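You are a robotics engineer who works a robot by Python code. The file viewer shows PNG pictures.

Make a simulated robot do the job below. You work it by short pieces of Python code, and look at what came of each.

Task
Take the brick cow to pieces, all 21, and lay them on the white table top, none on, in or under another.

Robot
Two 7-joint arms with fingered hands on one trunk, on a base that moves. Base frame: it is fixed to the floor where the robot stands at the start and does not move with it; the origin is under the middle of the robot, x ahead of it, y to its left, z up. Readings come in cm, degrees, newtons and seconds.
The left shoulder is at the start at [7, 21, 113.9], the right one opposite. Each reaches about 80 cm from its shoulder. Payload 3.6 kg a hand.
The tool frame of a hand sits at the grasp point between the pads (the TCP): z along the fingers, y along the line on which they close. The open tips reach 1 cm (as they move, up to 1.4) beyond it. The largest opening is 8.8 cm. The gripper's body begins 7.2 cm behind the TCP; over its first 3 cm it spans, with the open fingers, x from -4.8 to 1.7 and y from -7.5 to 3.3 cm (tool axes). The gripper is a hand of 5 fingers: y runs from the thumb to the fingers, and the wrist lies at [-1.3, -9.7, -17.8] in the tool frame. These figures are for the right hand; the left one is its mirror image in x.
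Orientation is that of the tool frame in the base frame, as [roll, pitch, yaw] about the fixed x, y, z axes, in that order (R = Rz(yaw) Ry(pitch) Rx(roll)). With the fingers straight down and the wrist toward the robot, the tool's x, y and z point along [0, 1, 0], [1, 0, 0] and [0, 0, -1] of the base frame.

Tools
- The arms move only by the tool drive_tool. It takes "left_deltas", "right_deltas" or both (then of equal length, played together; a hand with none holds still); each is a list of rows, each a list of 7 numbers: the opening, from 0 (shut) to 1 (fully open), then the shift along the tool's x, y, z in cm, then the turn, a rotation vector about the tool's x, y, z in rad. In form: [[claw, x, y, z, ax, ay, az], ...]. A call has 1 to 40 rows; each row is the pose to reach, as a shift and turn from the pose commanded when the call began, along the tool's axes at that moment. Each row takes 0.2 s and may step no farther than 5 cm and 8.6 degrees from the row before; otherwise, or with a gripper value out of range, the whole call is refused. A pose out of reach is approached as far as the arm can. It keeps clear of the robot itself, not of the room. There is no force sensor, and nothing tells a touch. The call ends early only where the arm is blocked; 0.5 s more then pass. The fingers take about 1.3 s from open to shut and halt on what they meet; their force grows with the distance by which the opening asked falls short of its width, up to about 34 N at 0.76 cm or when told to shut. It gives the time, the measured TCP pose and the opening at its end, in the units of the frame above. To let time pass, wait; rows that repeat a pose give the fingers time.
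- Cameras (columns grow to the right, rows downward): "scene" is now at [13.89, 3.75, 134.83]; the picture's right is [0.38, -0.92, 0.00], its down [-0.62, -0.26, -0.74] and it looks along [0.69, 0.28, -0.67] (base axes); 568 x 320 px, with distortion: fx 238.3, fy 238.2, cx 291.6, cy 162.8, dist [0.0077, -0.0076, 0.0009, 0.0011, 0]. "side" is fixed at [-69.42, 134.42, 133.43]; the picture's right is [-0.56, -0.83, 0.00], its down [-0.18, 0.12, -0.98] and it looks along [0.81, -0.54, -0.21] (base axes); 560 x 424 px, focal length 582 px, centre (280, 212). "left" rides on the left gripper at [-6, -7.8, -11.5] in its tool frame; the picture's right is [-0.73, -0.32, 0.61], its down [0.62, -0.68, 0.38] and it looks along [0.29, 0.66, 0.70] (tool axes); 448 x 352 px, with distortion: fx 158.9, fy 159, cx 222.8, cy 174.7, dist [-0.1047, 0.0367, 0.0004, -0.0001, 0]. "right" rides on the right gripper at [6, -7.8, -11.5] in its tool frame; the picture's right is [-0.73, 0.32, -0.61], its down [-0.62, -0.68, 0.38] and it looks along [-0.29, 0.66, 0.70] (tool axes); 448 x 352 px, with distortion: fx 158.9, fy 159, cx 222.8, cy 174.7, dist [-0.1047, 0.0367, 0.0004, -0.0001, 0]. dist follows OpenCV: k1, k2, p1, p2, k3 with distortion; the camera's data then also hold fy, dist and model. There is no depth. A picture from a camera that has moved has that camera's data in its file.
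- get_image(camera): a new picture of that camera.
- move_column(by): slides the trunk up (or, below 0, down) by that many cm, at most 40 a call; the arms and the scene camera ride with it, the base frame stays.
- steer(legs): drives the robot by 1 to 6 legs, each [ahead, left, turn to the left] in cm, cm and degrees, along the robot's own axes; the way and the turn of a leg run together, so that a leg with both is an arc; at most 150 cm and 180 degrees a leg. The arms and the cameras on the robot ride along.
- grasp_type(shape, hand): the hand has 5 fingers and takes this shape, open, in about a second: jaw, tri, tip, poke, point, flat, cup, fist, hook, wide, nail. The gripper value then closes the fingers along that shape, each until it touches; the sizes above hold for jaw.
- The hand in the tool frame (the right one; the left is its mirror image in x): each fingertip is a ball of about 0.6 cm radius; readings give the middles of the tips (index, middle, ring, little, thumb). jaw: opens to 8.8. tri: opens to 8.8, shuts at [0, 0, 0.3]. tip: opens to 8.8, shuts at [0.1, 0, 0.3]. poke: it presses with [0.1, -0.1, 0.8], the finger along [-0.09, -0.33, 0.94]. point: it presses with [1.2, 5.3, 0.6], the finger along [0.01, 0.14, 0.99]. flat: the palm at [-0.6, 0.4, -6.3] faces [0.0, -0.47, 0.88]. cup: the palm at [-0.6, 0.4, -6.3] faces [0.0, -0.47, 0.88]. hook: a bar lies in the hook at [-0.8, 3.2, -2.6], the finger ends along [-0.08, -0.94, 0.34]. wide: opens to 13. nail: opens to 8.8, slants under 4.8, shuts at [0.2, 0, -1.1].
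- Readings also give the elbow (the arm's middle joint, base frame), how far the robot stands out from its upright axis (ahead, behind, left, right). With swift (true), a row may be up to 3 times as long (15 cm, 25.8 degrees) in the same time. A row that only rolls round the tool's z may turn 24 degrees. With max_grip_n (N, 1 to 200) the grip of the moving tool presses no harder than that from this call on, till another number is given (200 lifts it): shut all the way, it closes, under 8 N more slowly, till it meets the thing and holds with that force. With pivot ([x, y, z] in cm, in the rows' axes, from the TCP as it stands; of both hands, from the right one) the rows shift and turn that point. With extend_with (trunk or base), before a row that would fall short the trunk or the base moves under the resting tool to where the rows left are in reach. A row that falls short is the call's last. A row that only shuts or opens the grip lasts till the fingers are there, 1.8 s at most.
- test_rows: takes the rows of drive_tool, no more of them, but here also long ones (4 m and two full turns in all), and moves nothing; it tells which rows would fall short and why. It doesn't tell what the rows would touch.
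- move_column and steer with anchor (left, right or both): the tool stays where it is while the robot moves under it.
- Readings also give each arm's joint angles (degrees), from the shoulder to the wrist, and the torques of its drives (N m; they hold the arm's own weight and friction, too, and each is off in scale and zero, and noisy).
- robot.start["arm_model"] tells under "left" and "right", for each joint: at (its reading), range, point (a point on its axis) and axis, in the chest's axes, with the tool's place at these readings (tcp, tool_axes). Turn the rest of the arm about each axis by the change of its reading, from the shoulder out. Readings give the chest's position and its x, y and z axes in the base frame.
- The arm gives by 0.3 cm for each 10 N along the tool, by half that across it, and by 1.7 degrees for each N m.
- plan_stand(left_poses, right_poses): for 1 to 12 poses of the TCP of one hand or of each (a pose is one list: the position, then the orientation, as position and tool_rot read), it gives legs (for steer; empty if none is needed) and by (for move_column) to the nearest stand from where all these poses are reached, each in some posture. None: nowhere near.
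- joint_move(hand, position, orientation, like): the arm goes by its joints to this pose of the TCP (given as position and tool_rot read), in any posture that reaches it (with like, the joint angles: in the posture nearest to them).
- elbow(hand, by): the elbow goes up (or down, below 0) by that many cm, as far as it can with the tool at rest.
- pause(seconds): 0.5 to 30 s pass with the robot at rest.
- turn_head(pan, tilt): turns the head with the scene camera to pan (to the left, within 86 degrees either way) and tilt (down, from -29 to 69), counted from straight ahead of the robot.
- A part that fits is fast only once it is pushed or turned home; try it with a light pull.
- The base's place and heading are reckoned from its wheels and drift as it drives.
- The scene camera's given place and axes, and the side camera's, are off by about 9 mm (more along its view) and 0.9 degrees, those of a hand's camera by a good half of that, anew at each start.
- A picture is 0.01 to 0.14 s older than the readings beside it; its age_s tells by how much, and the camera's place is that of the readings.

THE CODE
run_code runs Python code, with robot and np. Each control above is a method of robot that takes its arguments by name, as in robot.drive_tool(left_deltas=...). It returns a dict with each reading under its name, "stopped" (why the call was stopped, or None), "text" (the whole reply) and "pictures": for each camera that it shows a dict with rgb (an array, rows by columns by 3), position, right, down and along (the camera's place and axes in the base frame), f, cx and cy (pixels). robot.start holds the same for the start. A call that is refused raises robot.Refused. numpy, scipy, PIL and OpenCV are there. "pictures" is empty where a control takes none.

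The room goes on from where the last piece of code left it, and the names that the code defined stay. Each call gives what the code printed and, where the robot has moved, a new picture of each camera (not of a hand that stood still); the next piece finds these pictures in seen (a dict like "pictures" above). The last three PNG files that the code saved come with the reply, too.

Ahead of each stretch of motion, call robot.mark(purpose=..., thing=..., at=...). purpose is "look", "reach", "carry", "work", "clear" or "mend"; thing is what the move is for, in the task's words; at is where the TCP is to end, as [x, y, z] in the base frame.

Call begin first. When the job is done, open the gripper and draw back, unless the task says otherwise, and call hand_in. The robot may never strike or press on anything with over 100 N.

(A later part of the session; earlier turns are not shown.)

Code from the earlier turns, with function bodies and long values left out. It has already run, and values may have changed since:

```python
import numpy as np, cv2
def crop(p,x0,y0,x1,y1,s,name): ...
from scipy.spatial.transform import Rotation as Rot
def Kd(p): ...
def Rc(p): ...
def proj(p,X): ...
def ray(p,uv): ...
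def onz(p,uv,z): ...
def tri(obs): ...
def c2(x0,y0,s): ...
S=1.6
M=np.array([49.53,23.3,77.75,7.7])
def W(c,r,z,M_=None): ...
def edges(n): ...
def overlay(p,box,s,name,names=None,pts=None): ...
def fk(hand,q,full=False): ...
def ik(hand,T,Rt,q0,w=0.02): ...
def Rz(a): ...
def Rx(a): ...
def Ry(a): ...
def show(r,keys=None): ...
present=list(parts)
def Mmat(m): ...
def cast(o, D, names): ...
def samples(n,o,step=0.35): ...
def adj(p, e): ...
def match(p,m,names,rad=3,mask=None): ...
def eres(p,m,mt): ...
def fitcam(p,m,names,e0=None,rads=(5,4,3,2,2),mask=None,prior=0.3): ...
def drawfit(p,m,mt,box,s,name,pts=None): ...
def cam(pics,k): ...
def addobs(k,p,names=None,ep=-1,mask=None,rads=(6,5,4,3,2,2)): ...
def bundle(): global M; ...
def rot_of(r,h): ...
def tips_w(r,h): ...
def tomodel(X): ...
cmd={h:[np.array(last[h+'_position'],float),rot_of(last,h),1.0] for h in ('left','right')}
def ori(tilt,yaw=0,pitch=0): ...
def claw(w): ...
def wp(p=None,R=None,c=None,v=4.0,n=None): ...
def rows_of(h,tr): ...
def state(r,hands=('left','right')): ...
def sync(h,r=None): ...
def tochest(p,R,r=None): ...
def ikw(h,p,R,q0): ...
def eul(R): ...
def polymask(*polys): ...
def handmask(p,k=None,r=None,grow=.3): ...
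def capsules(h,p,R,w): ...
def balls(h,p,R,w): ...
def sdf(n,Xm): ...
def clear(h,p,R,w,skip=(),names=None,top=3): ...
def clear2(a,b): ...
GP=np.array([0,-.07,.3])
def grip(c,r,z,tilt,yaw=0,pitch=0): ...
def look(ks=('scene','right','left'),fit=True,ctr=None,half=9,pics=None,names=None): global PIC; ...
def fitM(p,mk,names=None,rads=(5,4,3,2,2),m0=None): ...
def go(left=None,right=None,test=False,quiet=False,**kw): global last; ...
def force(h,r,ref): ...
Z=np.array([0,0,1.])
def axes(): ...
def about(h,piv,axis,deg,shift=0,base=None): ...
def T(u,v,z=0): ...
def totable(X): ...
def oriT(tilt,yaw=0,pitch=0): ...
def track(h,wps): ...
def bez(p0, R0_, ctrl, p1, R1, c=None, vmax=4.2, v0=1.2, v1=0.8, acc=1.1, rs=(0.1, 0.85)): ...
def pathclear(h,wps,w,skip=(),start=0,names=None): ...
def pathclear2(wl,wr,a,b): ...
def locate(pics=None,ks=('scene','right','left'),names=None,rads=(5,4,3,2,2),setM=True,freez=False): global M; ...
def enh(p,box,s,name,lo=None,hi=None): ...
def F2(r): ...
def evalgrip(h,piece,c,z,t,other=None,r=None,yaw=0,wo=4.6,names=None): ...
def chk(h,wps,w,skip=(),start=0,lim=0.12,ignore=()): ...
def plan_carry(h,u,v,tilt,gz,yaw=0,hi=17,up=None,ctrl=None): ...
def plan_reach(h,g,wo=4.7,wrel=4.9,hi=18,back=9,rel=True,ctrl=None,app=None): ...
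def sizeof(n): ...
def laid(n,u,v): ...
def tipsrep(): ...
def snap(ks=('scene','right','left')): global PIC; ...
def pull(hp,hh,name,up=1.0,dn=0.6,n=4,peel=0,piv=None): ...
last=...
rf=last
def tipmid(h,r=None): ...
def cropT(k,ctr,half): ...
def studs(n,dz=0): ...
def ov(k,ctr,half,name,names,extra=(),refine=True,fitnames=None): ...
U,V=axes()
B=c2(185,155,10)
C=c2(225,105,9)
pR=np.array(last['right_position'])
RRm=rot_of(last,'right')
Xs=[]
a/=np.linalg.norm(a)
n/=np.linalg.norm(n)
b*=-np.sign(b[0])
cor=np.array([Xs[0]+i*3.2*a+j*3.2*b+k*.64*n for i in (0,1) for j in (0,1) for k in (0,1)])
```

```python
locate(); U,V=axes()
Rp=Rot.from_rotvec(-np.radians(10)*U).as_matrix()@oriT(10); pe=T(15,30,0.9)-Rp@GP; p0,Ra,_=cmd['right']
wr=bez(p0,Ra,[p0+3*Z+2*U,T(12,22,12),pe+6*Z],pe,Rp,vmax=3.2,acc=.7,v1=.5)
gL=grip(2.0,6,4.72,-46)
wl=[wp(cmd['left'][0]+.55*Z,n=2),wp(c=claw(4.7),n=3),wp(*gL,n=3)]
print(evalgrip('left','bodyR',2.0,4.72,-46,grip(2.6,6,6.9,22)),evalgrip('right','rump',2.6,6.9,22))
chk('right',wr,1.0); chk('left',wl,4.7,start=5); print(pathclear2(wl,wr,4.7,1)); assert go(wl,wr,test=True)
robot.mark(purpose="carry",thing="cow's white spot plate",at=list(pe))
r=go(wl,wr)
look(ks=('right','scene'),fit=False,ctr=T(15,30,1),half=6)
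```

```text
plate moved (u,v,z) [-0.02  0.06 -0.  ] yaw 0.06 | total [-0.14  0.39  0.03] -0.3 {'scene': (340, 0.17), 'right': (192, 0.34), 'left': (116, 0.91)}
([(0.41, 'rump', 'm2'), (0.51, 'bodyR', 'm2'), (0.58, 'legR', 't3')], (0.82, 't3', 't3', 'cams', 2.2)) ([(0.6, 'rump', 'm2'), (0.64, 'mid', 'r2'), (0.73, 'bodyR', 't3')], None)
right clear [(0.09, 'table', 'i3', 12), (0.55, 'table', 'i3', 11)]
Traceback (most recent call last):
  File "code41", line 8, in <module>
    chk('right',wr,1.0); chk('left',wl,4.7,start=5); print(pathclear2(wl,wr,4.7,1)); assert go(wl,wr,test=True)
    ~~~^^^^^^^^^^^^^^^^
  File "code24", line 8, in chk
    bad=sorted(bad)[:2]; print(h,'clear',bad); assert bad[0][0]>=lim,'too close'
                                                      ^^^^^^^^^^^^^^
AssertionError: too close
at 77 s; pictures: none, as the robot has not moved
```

```python
pe=T(15,30,1.0)-Rp@GP
wr=bez(p0,Ra,[p0+3*Z+2*U,T(12,22,12),pe+6*Z],pe,Rp,vmax=3.2,acc=.7,v1=.5)
chk('right',wr,1.0); chk('left',wl,4.7,start=5); print(pathclear2(wl,wr,4.7,1)); assert go(wl,wr,test=True)
robot.mark(purpose="carry",thing="cow's white spot plate",at=list(pe))
r=go(wl,wr)
look(ks=('right','scene'),fit=False,ctr=T(15,30,1),half=6)
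```

```text
right clear [(0.19, 'table', 'i3', 12), (0.65, 'table', 'i3', 11)]
left clear [(0.3, 'rump', 'm2', 5), (0.36, 'rump', 'm2', 6)]
((3.7, 't3', 't3'), 0)
13 rows: ['every row is in reach']
left model [1.83 5.92 5.03] err(u,v,z) [-0.06 -0.2   0.1 ] rot [-0.1 -0.2 -0.2] w 4.76 tips [0.03, 2.87, 0.31] [0.04, -3.15, 0.42] q [  80.   53. -101.  123.   27.  -33.  118.] tau [9.37, 0.96, 6.06, 1.82, -0.23, 0.41, -0.06]
right model [ 9.44 18.64  0.49] err(u,v,z) [ 0.03  0.06 -0.12] rot [-0.   0.1  0. ] w 0.58 tips [0.08, 0.48, 0.27] [0.18, -0.92, 0.21] q [  84.   18.  -97.   55. -101.   53. -134.] tau [15.57, -0.15, 6.45, 0.38, 0.04, -0.26, -0.02]
at 81 s; pictures: scene, right, left, side, a.png, b.png
```

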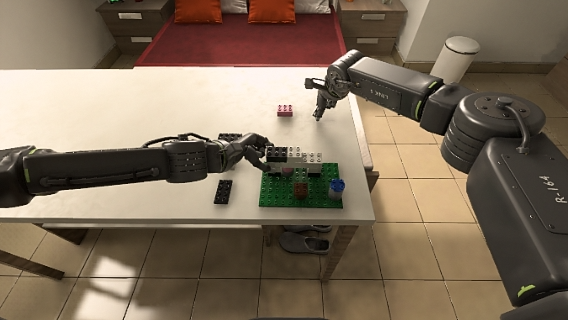

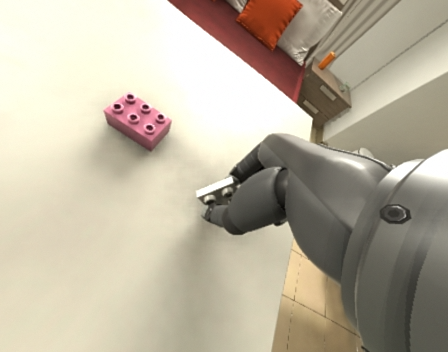

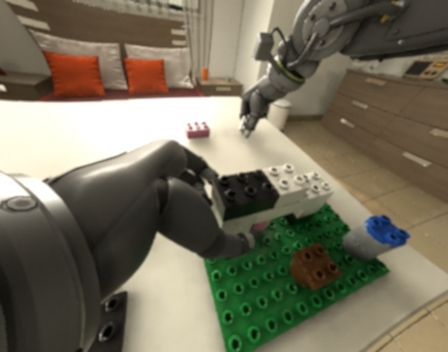

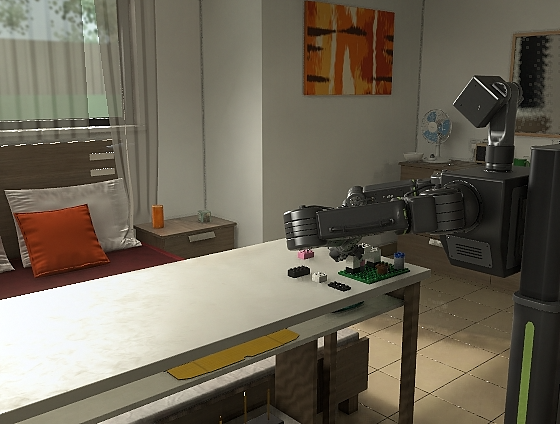

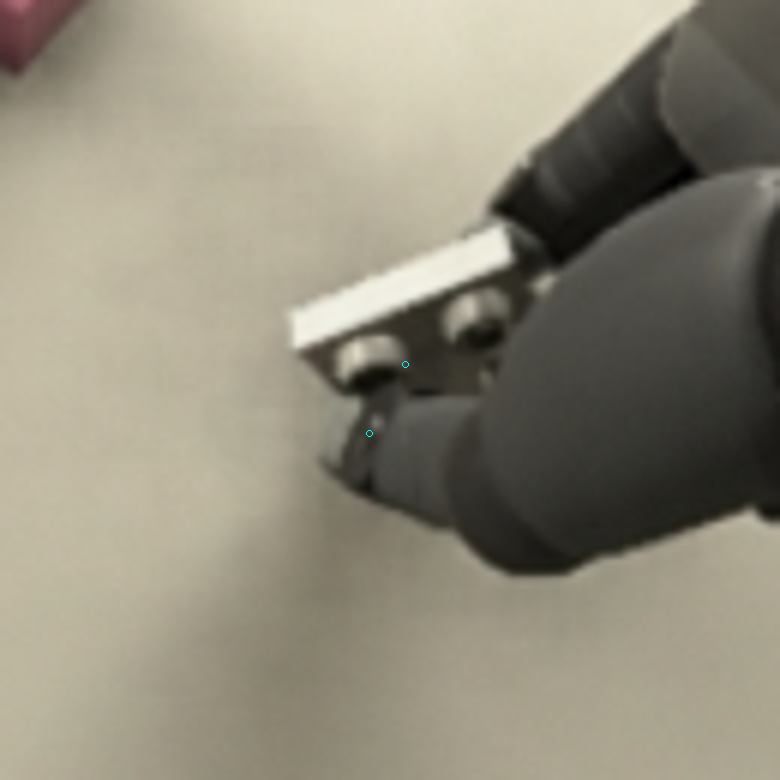

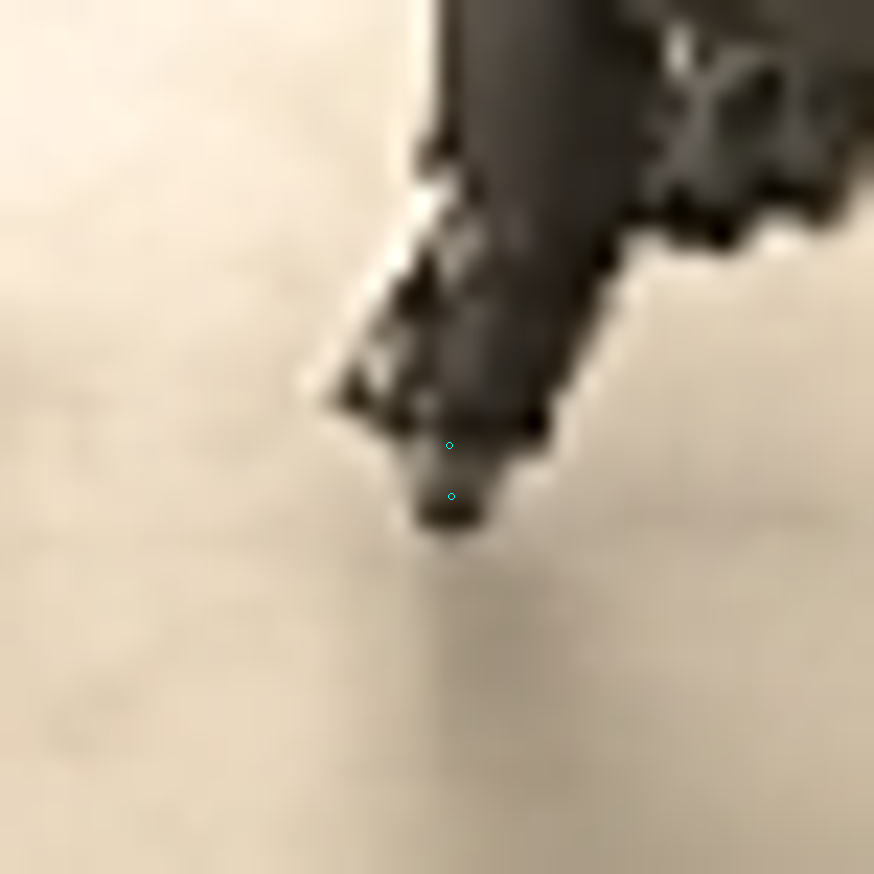

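```python
robot.mark(purpose="clear",thing="cow's white spot plate",at=list(cmd['right'][0]))
r=go(None,[wp(c=claw(w),n=1) for w in (1.6,2.4,3.4,4.6,6.0,7.0)])
look(ks=('right','scene'),fit=False,ctr=T(15,30,1),half=6)
```

```text
right model [ 9.36 18.67  0.81] err(u,v,z) [-0.1   0.12  0.2 ] rot [0.4 0.2 0.1] w 7.09 tips [-0.03, 4.53, 0.35] [-0.01, -4.21, 0.22] q [  84.   18.  -97.   55. -102.   53. -133.] tau [13.15, -0.47, 4.77, 0.42, 0.2, 0.33, -0.16]
at 85 s; pictures: scene, right, side, a.png, b.png
```

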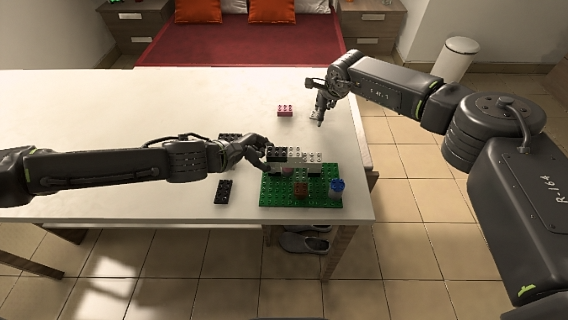

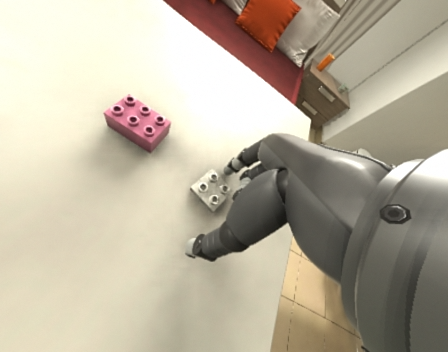

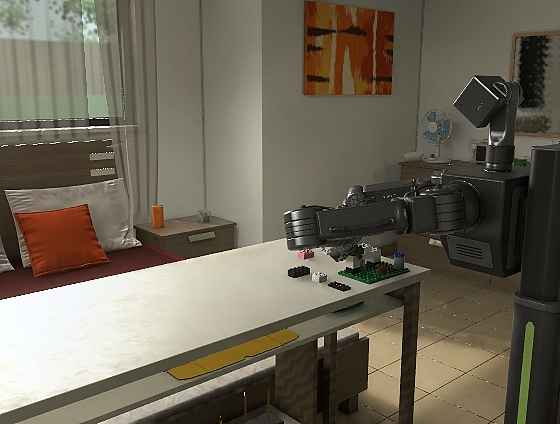

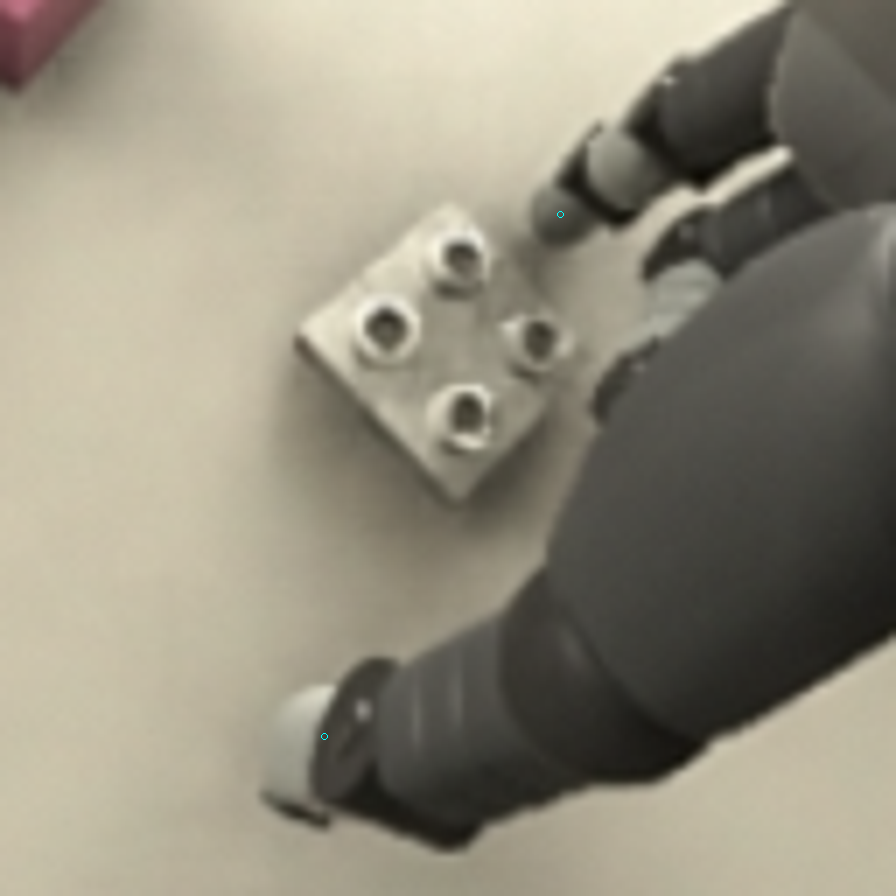

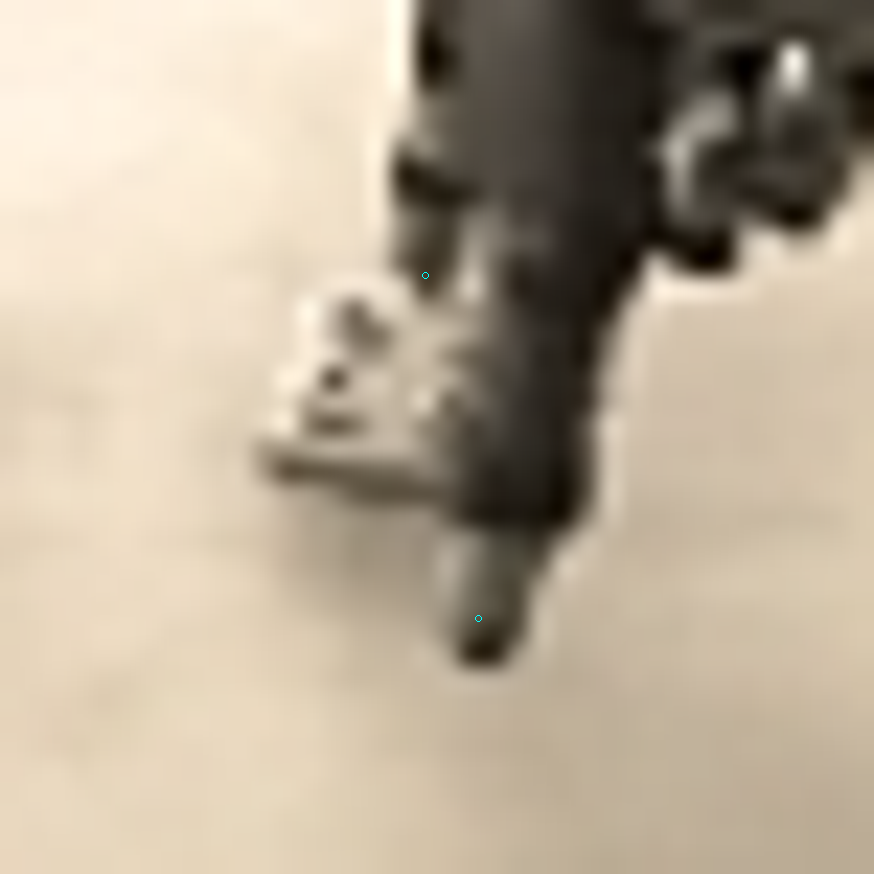

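```python
laid('spot',14.3,31.8); locate(snap())
gR=grip(2.65,6,6.82,25); gL=grip(1.95,6,4.7,-47); p0=cmd['right'][0]
print(evalgrip('right','rump',2.65,6.82,25,gL))
wr=plan_reach('right',gR,wrel=7,rel=False,ctrl=[p0+10*Z,T(10,16,18),gR[0]-8*gR[1][:,2]]); wl=[wp(gL[0]+.1*axes()[1],gL[1],n=3)]
chk('right',wr,None,start=1); print(pathclear2(wl,wr,4.7,4.7)); assert go(wl,wr,test=True)
robot.mark(purpose="reach",thing="cow's black rump brick",at=list(gR[0]))
r=go(wl,wr); locate(snap()); tipsrep()
```

```text
plate moved (u,v,z) [-0.08  0.08 -0.  ] yaw -0.66 | total [-0.26  0.47  0.03] -1.0 {'scene': (353, 0.21), 'left': (156, 0.66)}
([(0.37, 'mid', 'r2'), (0.45, 'rump', 'm2'), (0.68, 'bodyR', 't3')], (0.89, 't3', 't3', 'cams', 3.2))
right clear [(0.37, 'mid', 'r2', 11), (0.45, 'rump', 'm2', 11)]
((0.88, 't3', 't3'), 11)
12 rows: ['every row is in reach']
left model [1.9  6.11 4.82] err(u,v,z) [ 0.14  0.   -0.08] rot [-0.1  0.3 -0.1] w 4.76 tips [0.03, 2.87, 0.31] [0.04, -3.15, 0.42] q [  80.   53. -102.  122.   28.  -31.  117.] tau [9.45, 1.14, 6.07, 1.68, -0.2, 0.45, -0.06]
right model [2.7  5.82 7.07] err(u,v,z) [-0.05 -0.36 -0.02] rot [ 0.1  0.  -0. ] w 4.59 tips [0.02, 2.85, 0.33] [-0.05, -3.0, 0.22] q [  88.   32.  -98.  120. -138.   65.  -69.] tau [11.64, 0.1, 7.13, 0.21, -0.36, -0.17, -0.22]
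plate moved (u,v,z) [ 0.09 -0.14 -0.  ] yaw 0.40 | total [-0.15  0.33  0.03] -0.5 {'scene': (276, 0.54), 'right': (91, 0.37), 'left': (97, 0.52)}
left tips [[1.99, 8.02, 4.58], [2.0, 4.26, 4.51]]
right tips [[2.56, 7.72, 6.79], [2.6, 4.06, 6.85]]
at 88 s; pictures: scene, right, left, side
```

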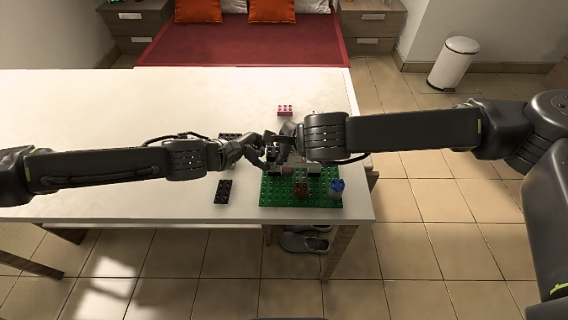

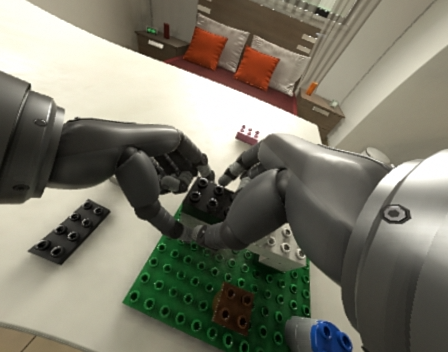

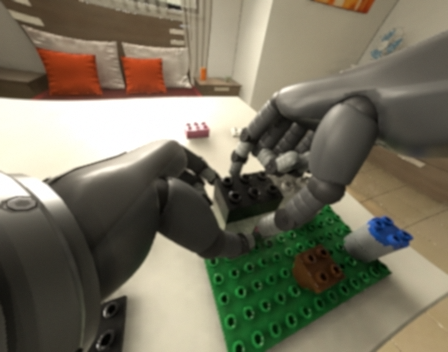

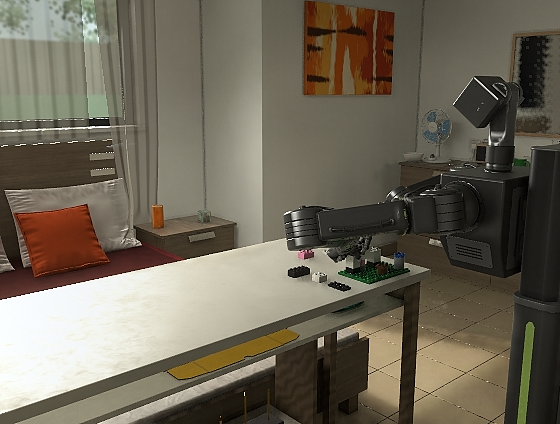

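```python
def trim(tL=None,tR=None,tol=.13):
    # centre the open pinches on (c,r,z); re-base the tracked command on the measured pose
    w={}
    for h,t in (('left',tL),('right',tR)):
        if t is None: continue
        d=W(*t)-(tipmid(h)+rot_of(last,h)@np.array([0,0,.0])); sync(h); print(h,'trim',d@Mmat(M))
        if np.linalg.norm(d)>tol: w[h]=[wp(cmd[h][0]+d,n=1)]
    if w: go(**w,quiet=True)
def close(n=28,hands=('left','right')):
    global rf
    rf=last; r=go(**{h:[wp(c=0)] for h in hands},max_grip_n=n,quiet=True); F2(r); tipsrep()
    for h in hands:
        t=r[h+'_fingertips']; print(h,'span %.2f'%(t[0][1]-t[4][1]))
    return r
trim((1.98,6.02,4.65),(2.62,6,6.75)); r=close(30)
r=pull('right','left',"peel the rump brick off the body",up=1.0,dn=.9,n=5,peel=6,piv=W(3,5,5.76))
look(ctr=W(3,6,6),half=7); tipsrep()
```

```text
left trim [-0.03 -0.19  0.1 ]
right trim [ 0.07  0.18 -0.07]
F L [-1.5  -0.6   0.65] R [-0.75  1.01 -1.15]
left tips [[1.88, 7.3, 4.77], [1.81, 4.98, 4.85]]
right tips [[2.6, 7.3, 6.65], [2.57, 5.02, 6.72]]
left span 3.72
right span 3.65
left model [1.66 6.05 4.59] err(u,v,z) [-0.27 -0.1   0.57] rot [ 0.5 -0.4 -0.1] w 2.46 tips [-0.13, 2.02, 0.26] [-0.26, -1.66, 0.21] q [  78.   53. -101.  122.   27.  -31.  117.] tau [3.89, 2.28, -0.61, -0.59, 0.5, -1.41, -0.42]
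right model [2.71 6.13 8.17] err(u,v,z) [ 0.04  0.27 -0.  ] rot [-0.2 -0.1  0.3] w 2.24 tips [0.02, 1.79, 0.29] [-0.03, -1.89, 0.19] q [  88.   32.  -98.  122. -145.   67.  -68.] tau [11.66, -0.95, 6.91, 0.61, -0.3, 0.01, -0.16]
F L [ 0.01 -1.15 15.97] R [-0.   -0.16  1.12]
scene dM(u,v,z) [0.04 0.32 0.11] yaw 0.02 n 261 med 0.24
right dM(u,v,z) [ 0.09  0.25 -0.03] yaw 0.41 n 162 med 0.31
left dM(u,v,z) [0.13 0.19 0.08] yaw 0.69 n 131 med 0.28
left tips [[1.85, 7.31, 4.53], [1.86, 5.01, 4.63]]
right tips [[2.62, 7.26, 8.1], [2.67, 4.96, 7.8]]
at 93 s; pictures: scene, right, left, side, a.png, b.png, c.png
```

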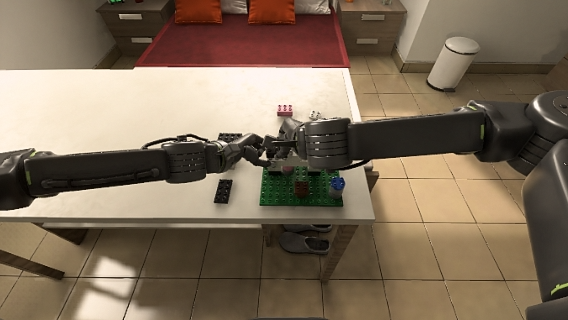

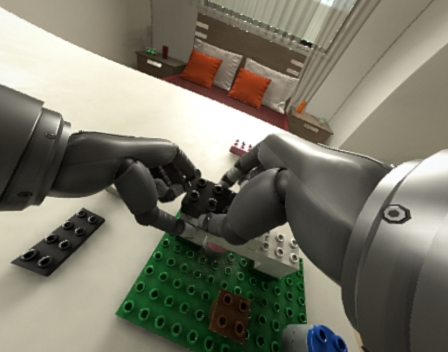

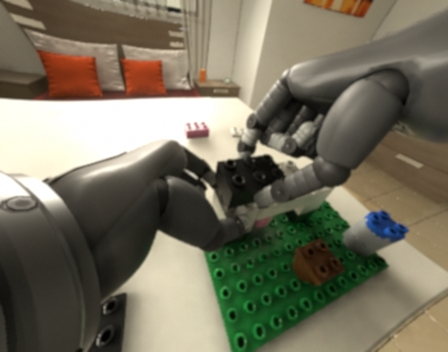

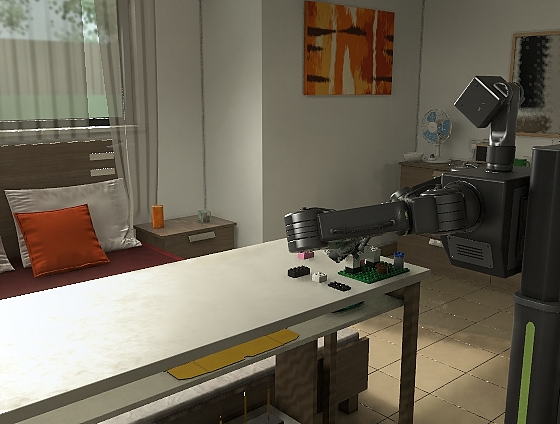

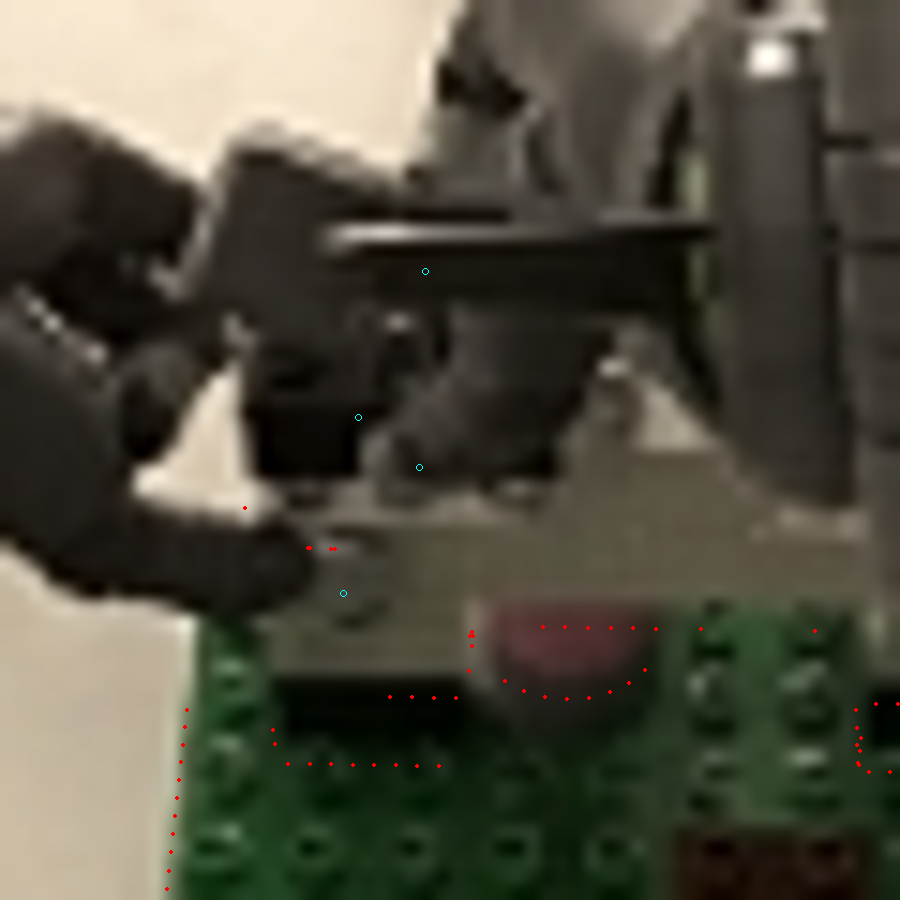

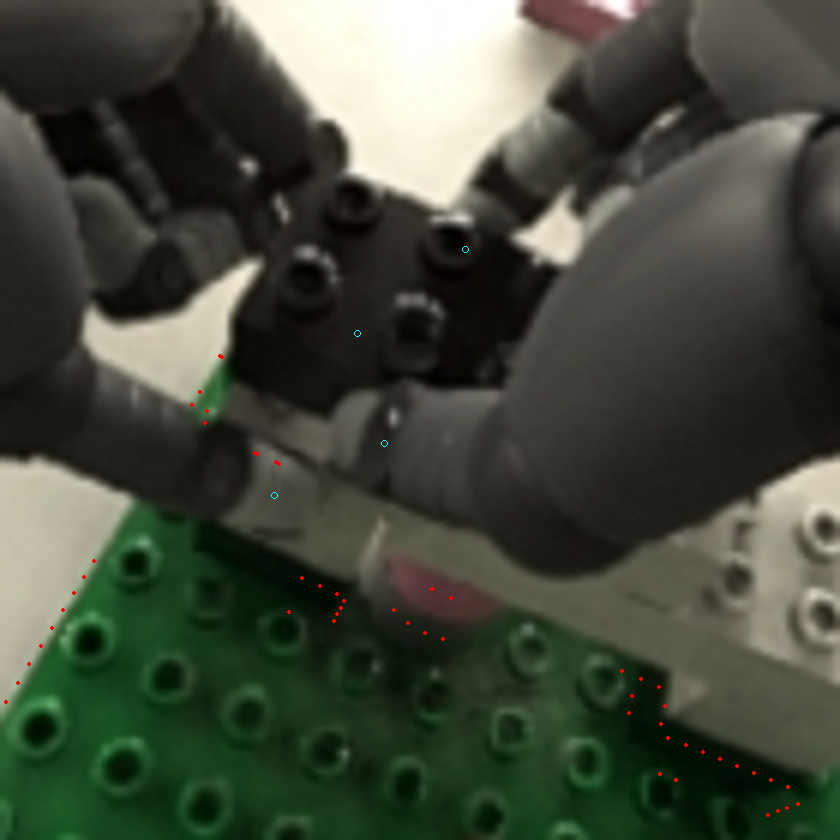

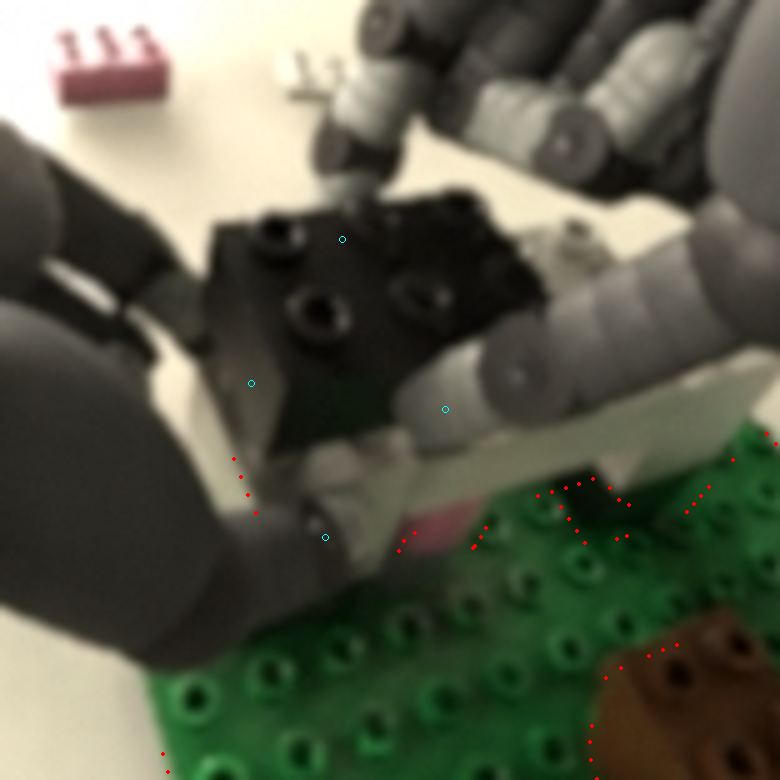

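```python
present.remove('rump'); r_=robot.get_image(camera='scene'); print([k for k in r_ if k not in('text','pictures')]); print(r_['text'][:600]); locate()
for c,z,t in [(4.3,4.85,-25),(4.4,4.9,-26),(4.2,4.9,-28)]: print(evalgrip('left','bodyF',c,z,t,grip(5.2,6,6.8,44)))
print(evalgrip('right','mid',5.2,6.8,44))
```

```text
['stopped', 'taken']
taken
plate moved (u,v,z) [0.05 0.32 0.  ] yaw 0.41 | total [-0.08  0.65  0.03] -0.1 {'scene': (259, 0.26), 'right': (156, 0.31), 'left': (126, 0.35)}
([(0.32, 'bodyR', 'r2'), (0.42, 'bodyF', 'm2'), (0.44, 'mid', 't3')], (0.73, 't3', 't3', 'cams', 2.2))
([(0.3, 'bodyR', 'r2'), (0.4, 'bodyF', 'm2'), (0.41, 'mid', 't3')], (0.59, 't3', 't3', 'cams', 2.3))
([(0.17, 'bodyR', 'r2'), (0.42, 'mid', 't3'), (0.47, 'bodyF', 'm2')], (0.89, 't3', 't3', 'cams', 3.1))
([(0.61, 'mid', 't2'), (0.67, 'bodyF', 't3'), (2.46, 'udder', 't3')], None)
at 93 s; pictures: none, as the robot has not moved
```

```python
def blend(r=None,hands=('left','right'),g=.35):
    r=r or last
    for h in hands: cmd[h][0]=cmd[h][0]+g*(np.array(r[h+'_position'])-cmd[h][0])
def after(h,wps):
    return track(h,wps)[-1]
U,V=axes(); cmd['right'][0]=cmd['right'][0]+.22*V; cmd['left'][0]=cmd['left'][0]-.1*U+.1*Z
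p0=cmd['right'][0]
wr=plan_carry('right',3.5,25,25,1.02,ctrl=[p0+5*Z+1*U,T(5,20,13),T(3.5,25,8)])
gL=grip(4.25,6,4.88,-26)
wl=[wp(cmd['left'][0]+.75*Z,n=2),wp(c=claw(4.7),n=3)]; p1,Ra,_=after('left',wl)
wl+=bez(p1,Ra,[p1+3*Z,gL[0]+3*Z],gL[0],gL[1],rs=(0,.6),v1=.6)
chk('right',wr,3.1); chk('left',wl,4.7,start=5); print(pathclear2(wl,wr,4.7,3.1)); assert go(wl,wr,test=True)
robot.mark(purpose="carry",thing="cow's black rump brick",at=list(wr[-1]['p']))
r=go(wl,wr,max_grip_n=14); laid('rump',3.3,25); blend()
look(ks=('right','scene','left'),fit=False,ctr=T(3.5,25,1),half=7); locate()
gR=grip(5.2,6,6.8,45); p0=cmd['right'][0]
wr=plan_reach('right',gR,ctrl=[p0+9*Z+2*U,T(15,15,15),gR[0]-7*gR[1][:,2]])
chk('right',wr,None,start=3); print(pathclear2(None,wr,4.7,4.7)); assert go(None,wr,test=True)
robot.mark(purpose="reach",thing="cow's white middle brick",at=list(gR[0]))
r=go(None,wr); blend(hands=['right']); locate(snap()); tipsrep()
```

```text
right clear [(0.27, 'table', 't3', 9), (0.82, 'table', 't3', 8)]
left clear [(0.28, 'bodyR', 'r2', 10), (0.45, 'bodyF', 'm2', 10)]
((1.56, 'i1', 'cam'), 8)
11 rows: ['every row is in reach']
left model [4.02 6.02 5.13] err(u,v,z) [-0.24 -0.05 -0.02] rot [-0.2 -0.2  0. ] w 4.71 tips [0.04, 2.98, 0.26] [0.04, -3.12, 0.2] q [  92.   36. -106.  121.   40.  -56.  113.] tau [10.95, 0.35, 6.1, 0.79, -0.35, 0.23, -0.05]
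right model [ 2.24 15.27  0.72] err(u,v,z) [-0.08  0.01  0.1 ] rot [-0.2 -0.1 -0.1] w 2.28 tips [0.06, 1.67, 0.3] [-0.04, -2.18, 0.13] q [  83.   20. -100.   78. -126.   41.  -94.] tau [15.32, 0.1, 7.48, 1.06, -0.25, -0.21, -0.07]
plate moved (u,v,z) [-0.14 -0.13  0.  ] yaw -0.05 | total [-0.22  0.51  0.03] -0.2 {'scene': (307, 0.37), 'left': (144, 0.35)}
right clear [(0.64, 'mid', 't3', 11), (0.65, 'mid', 't3', 10)]
((0.74, 't3', 't3'), 12)
13 rows: ['every row is in reach']
right model [5.46 6.05 7.04] err(u,v,z) [0.2  0.02 0.03] rot [-0.  -0.   0.1] w 4.78 tips [-0.02, 2.92, 0.39] [-0.02, -3.0, 0.23] q [  74.   50.  -91.  124. -147.   42.  -68.] tau [10.62, 0.29, 6.89, 1.44, -0.18, -0.34, -0.11]
plate moved (u,v,z) [ 0.1   0.04 -0.  ] yaw 0.02 | total [-0.12  0.55  0.03] -0.2 {'scene': (275, 0.34), 'right': (110, 0.97), 'left': (103, 0.61)}
left tips [[4.12, 7.93, 4.87], [4.11, 4.12, 4.94]]
right tips [[5.23, 7.85, 6.75], [5.31, 4.15, 6.86]]
at 101 s; pictures: scene, right, left, side, a.png, b.png, c.png
```

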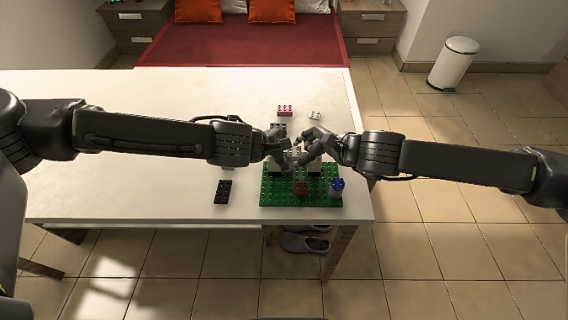

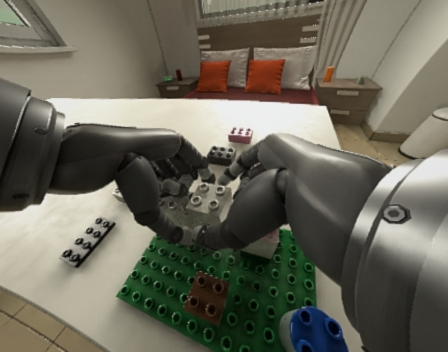

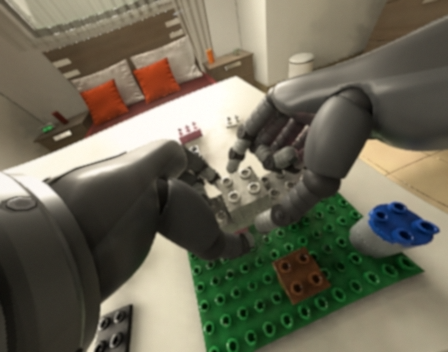

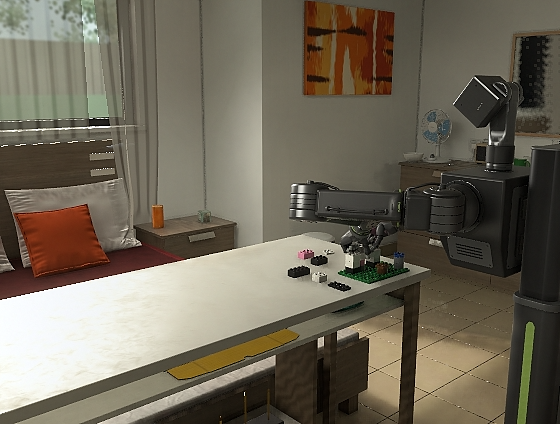

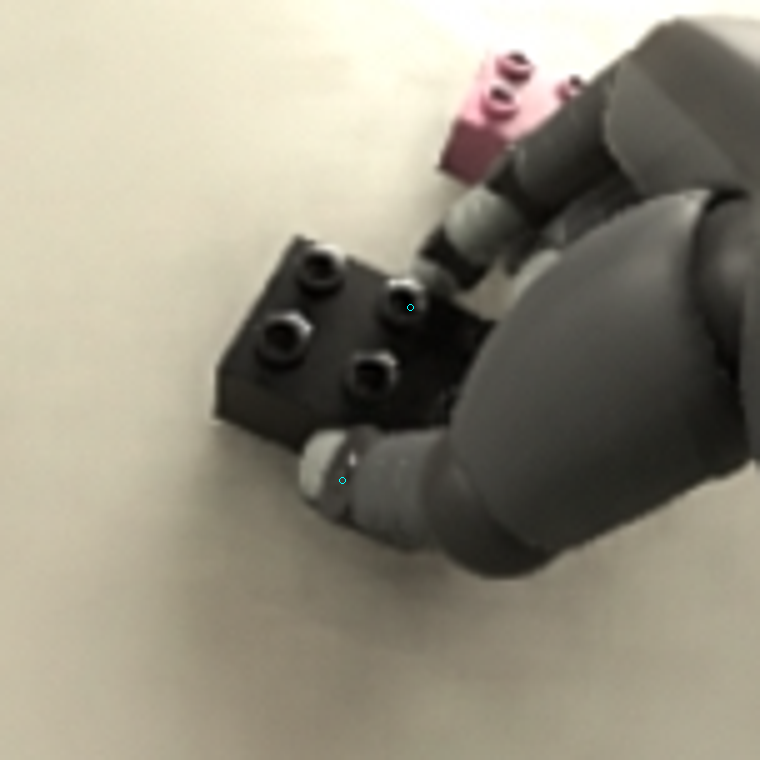

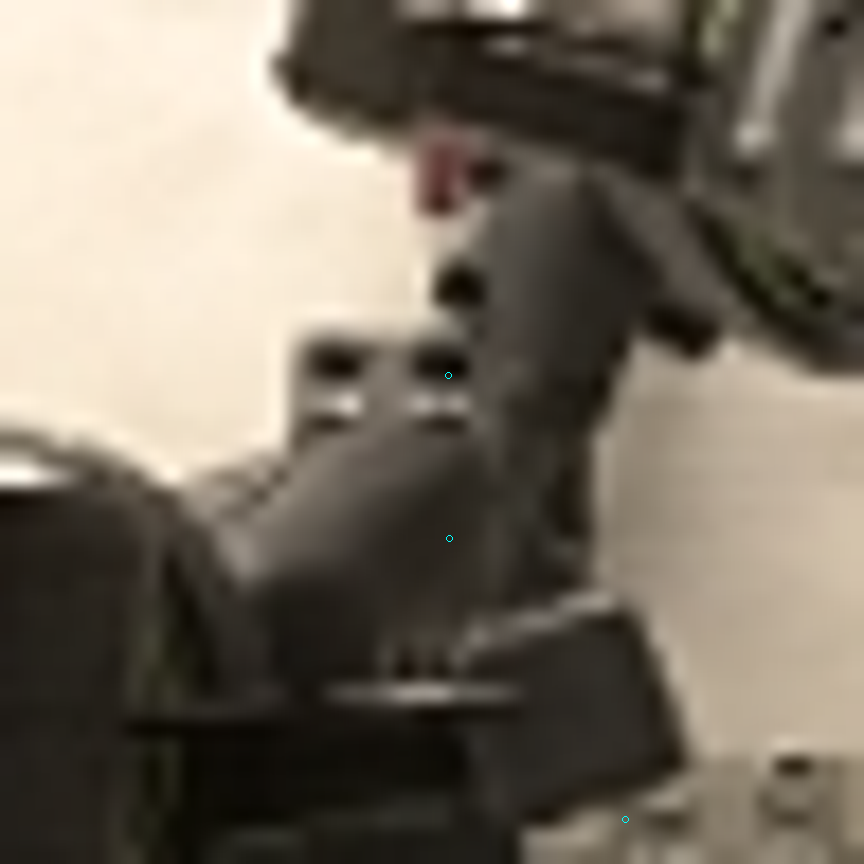

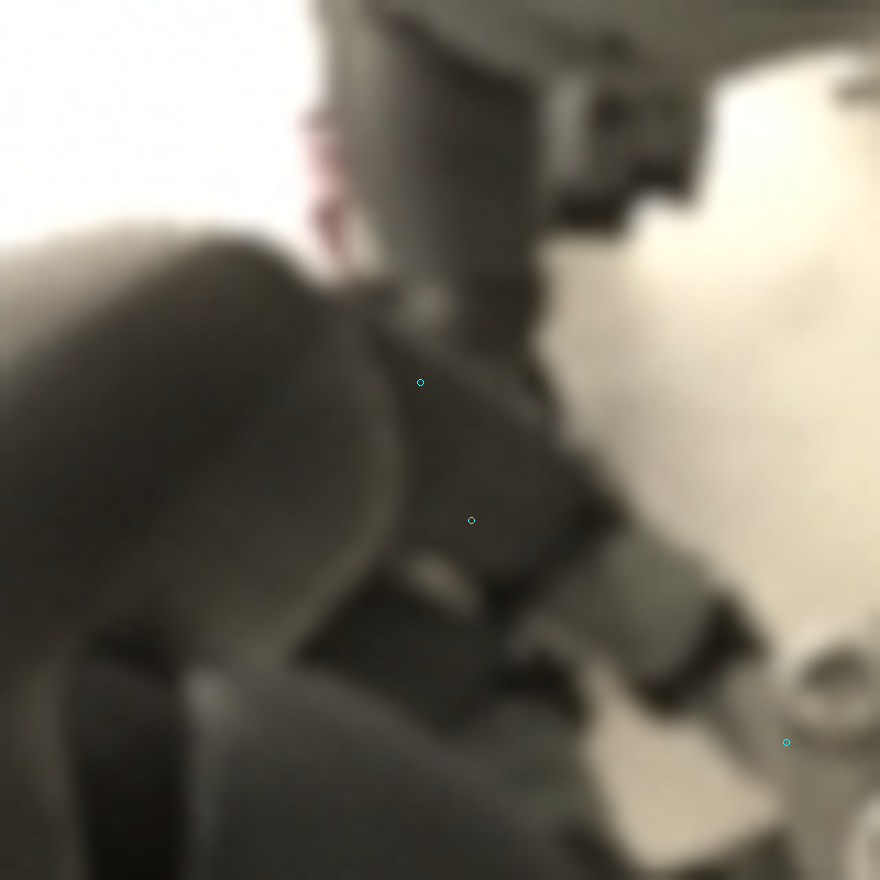

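```python
r=close(28)
r=pull('right','left',"peel the white middle brick off the body",up=1.0,dn=.7,n=4,peel=5,piv=W(5,5,5.76))
look(ctr=W(5,6,6),half=7); tipsrep()
```

```text
F L [ 0.01 -0.06 -0.14] R [-2.4   0.67 -2.15]
left tips [[4.2, 7.16, 4.93], [4.2, 4.86, 5.0]]
right tips [[5.27, 7.2, 6.79], [5.3, 4.82, 6.79]]
left span 3.69
right span 3.81
left model [4.17 6.06 5.02] err(u,v,z) [ 0.04 -0.06  0.58] rot [ 0.3 -0.5 -0.1] w 2.34 tips [-0.12, 1.72, 0.24] [-0.06, -1.89, 0.19] q [  91.   36. -106.  120.   38.  -55.  113.] tau [6.26, -0.07, 1.3, 0.49, 0.57, -0.39, -0.26]
right model [5.35 6.07 8.1 ] err(u,v,z) [ 0.05  0.19 -0.06] rot [-0.1  0.  -0. ] w 2.04 tips [0.1, 1.9, 0.32] [-0.04, -1.89, 0.22] q [  73.   50.  -89.  126. -154.   43.  -67.] tau [9.63, 0.39, 7.32, 1.94, -0.29, -0.11, -0.11]
F L [-0.68 -0.75 11.99] R [-1.17  0.11 -0.13]
scene dM(u,v,z) [0.09 0.15 0.09] yaw -0.23 n 307 med 0.16
right dM(u,v,z) [ 0.19  0.06 -0.05] yaw -0.01 n 121 med 0.24
left dM(u,v,z) [ 0.11 -0.11  0.  ] yaw 0.32 n 127 med 0.30
left tips [[4.3, 7.13, 4.87], [4.25, 4.87, 4.87]]
right tips [[5.16, 7.26, 8.11], [5.27, 4.9, 7.76]]
at 104 s; pictures: scene, right, left, side, a.png, b.png, c.png
```

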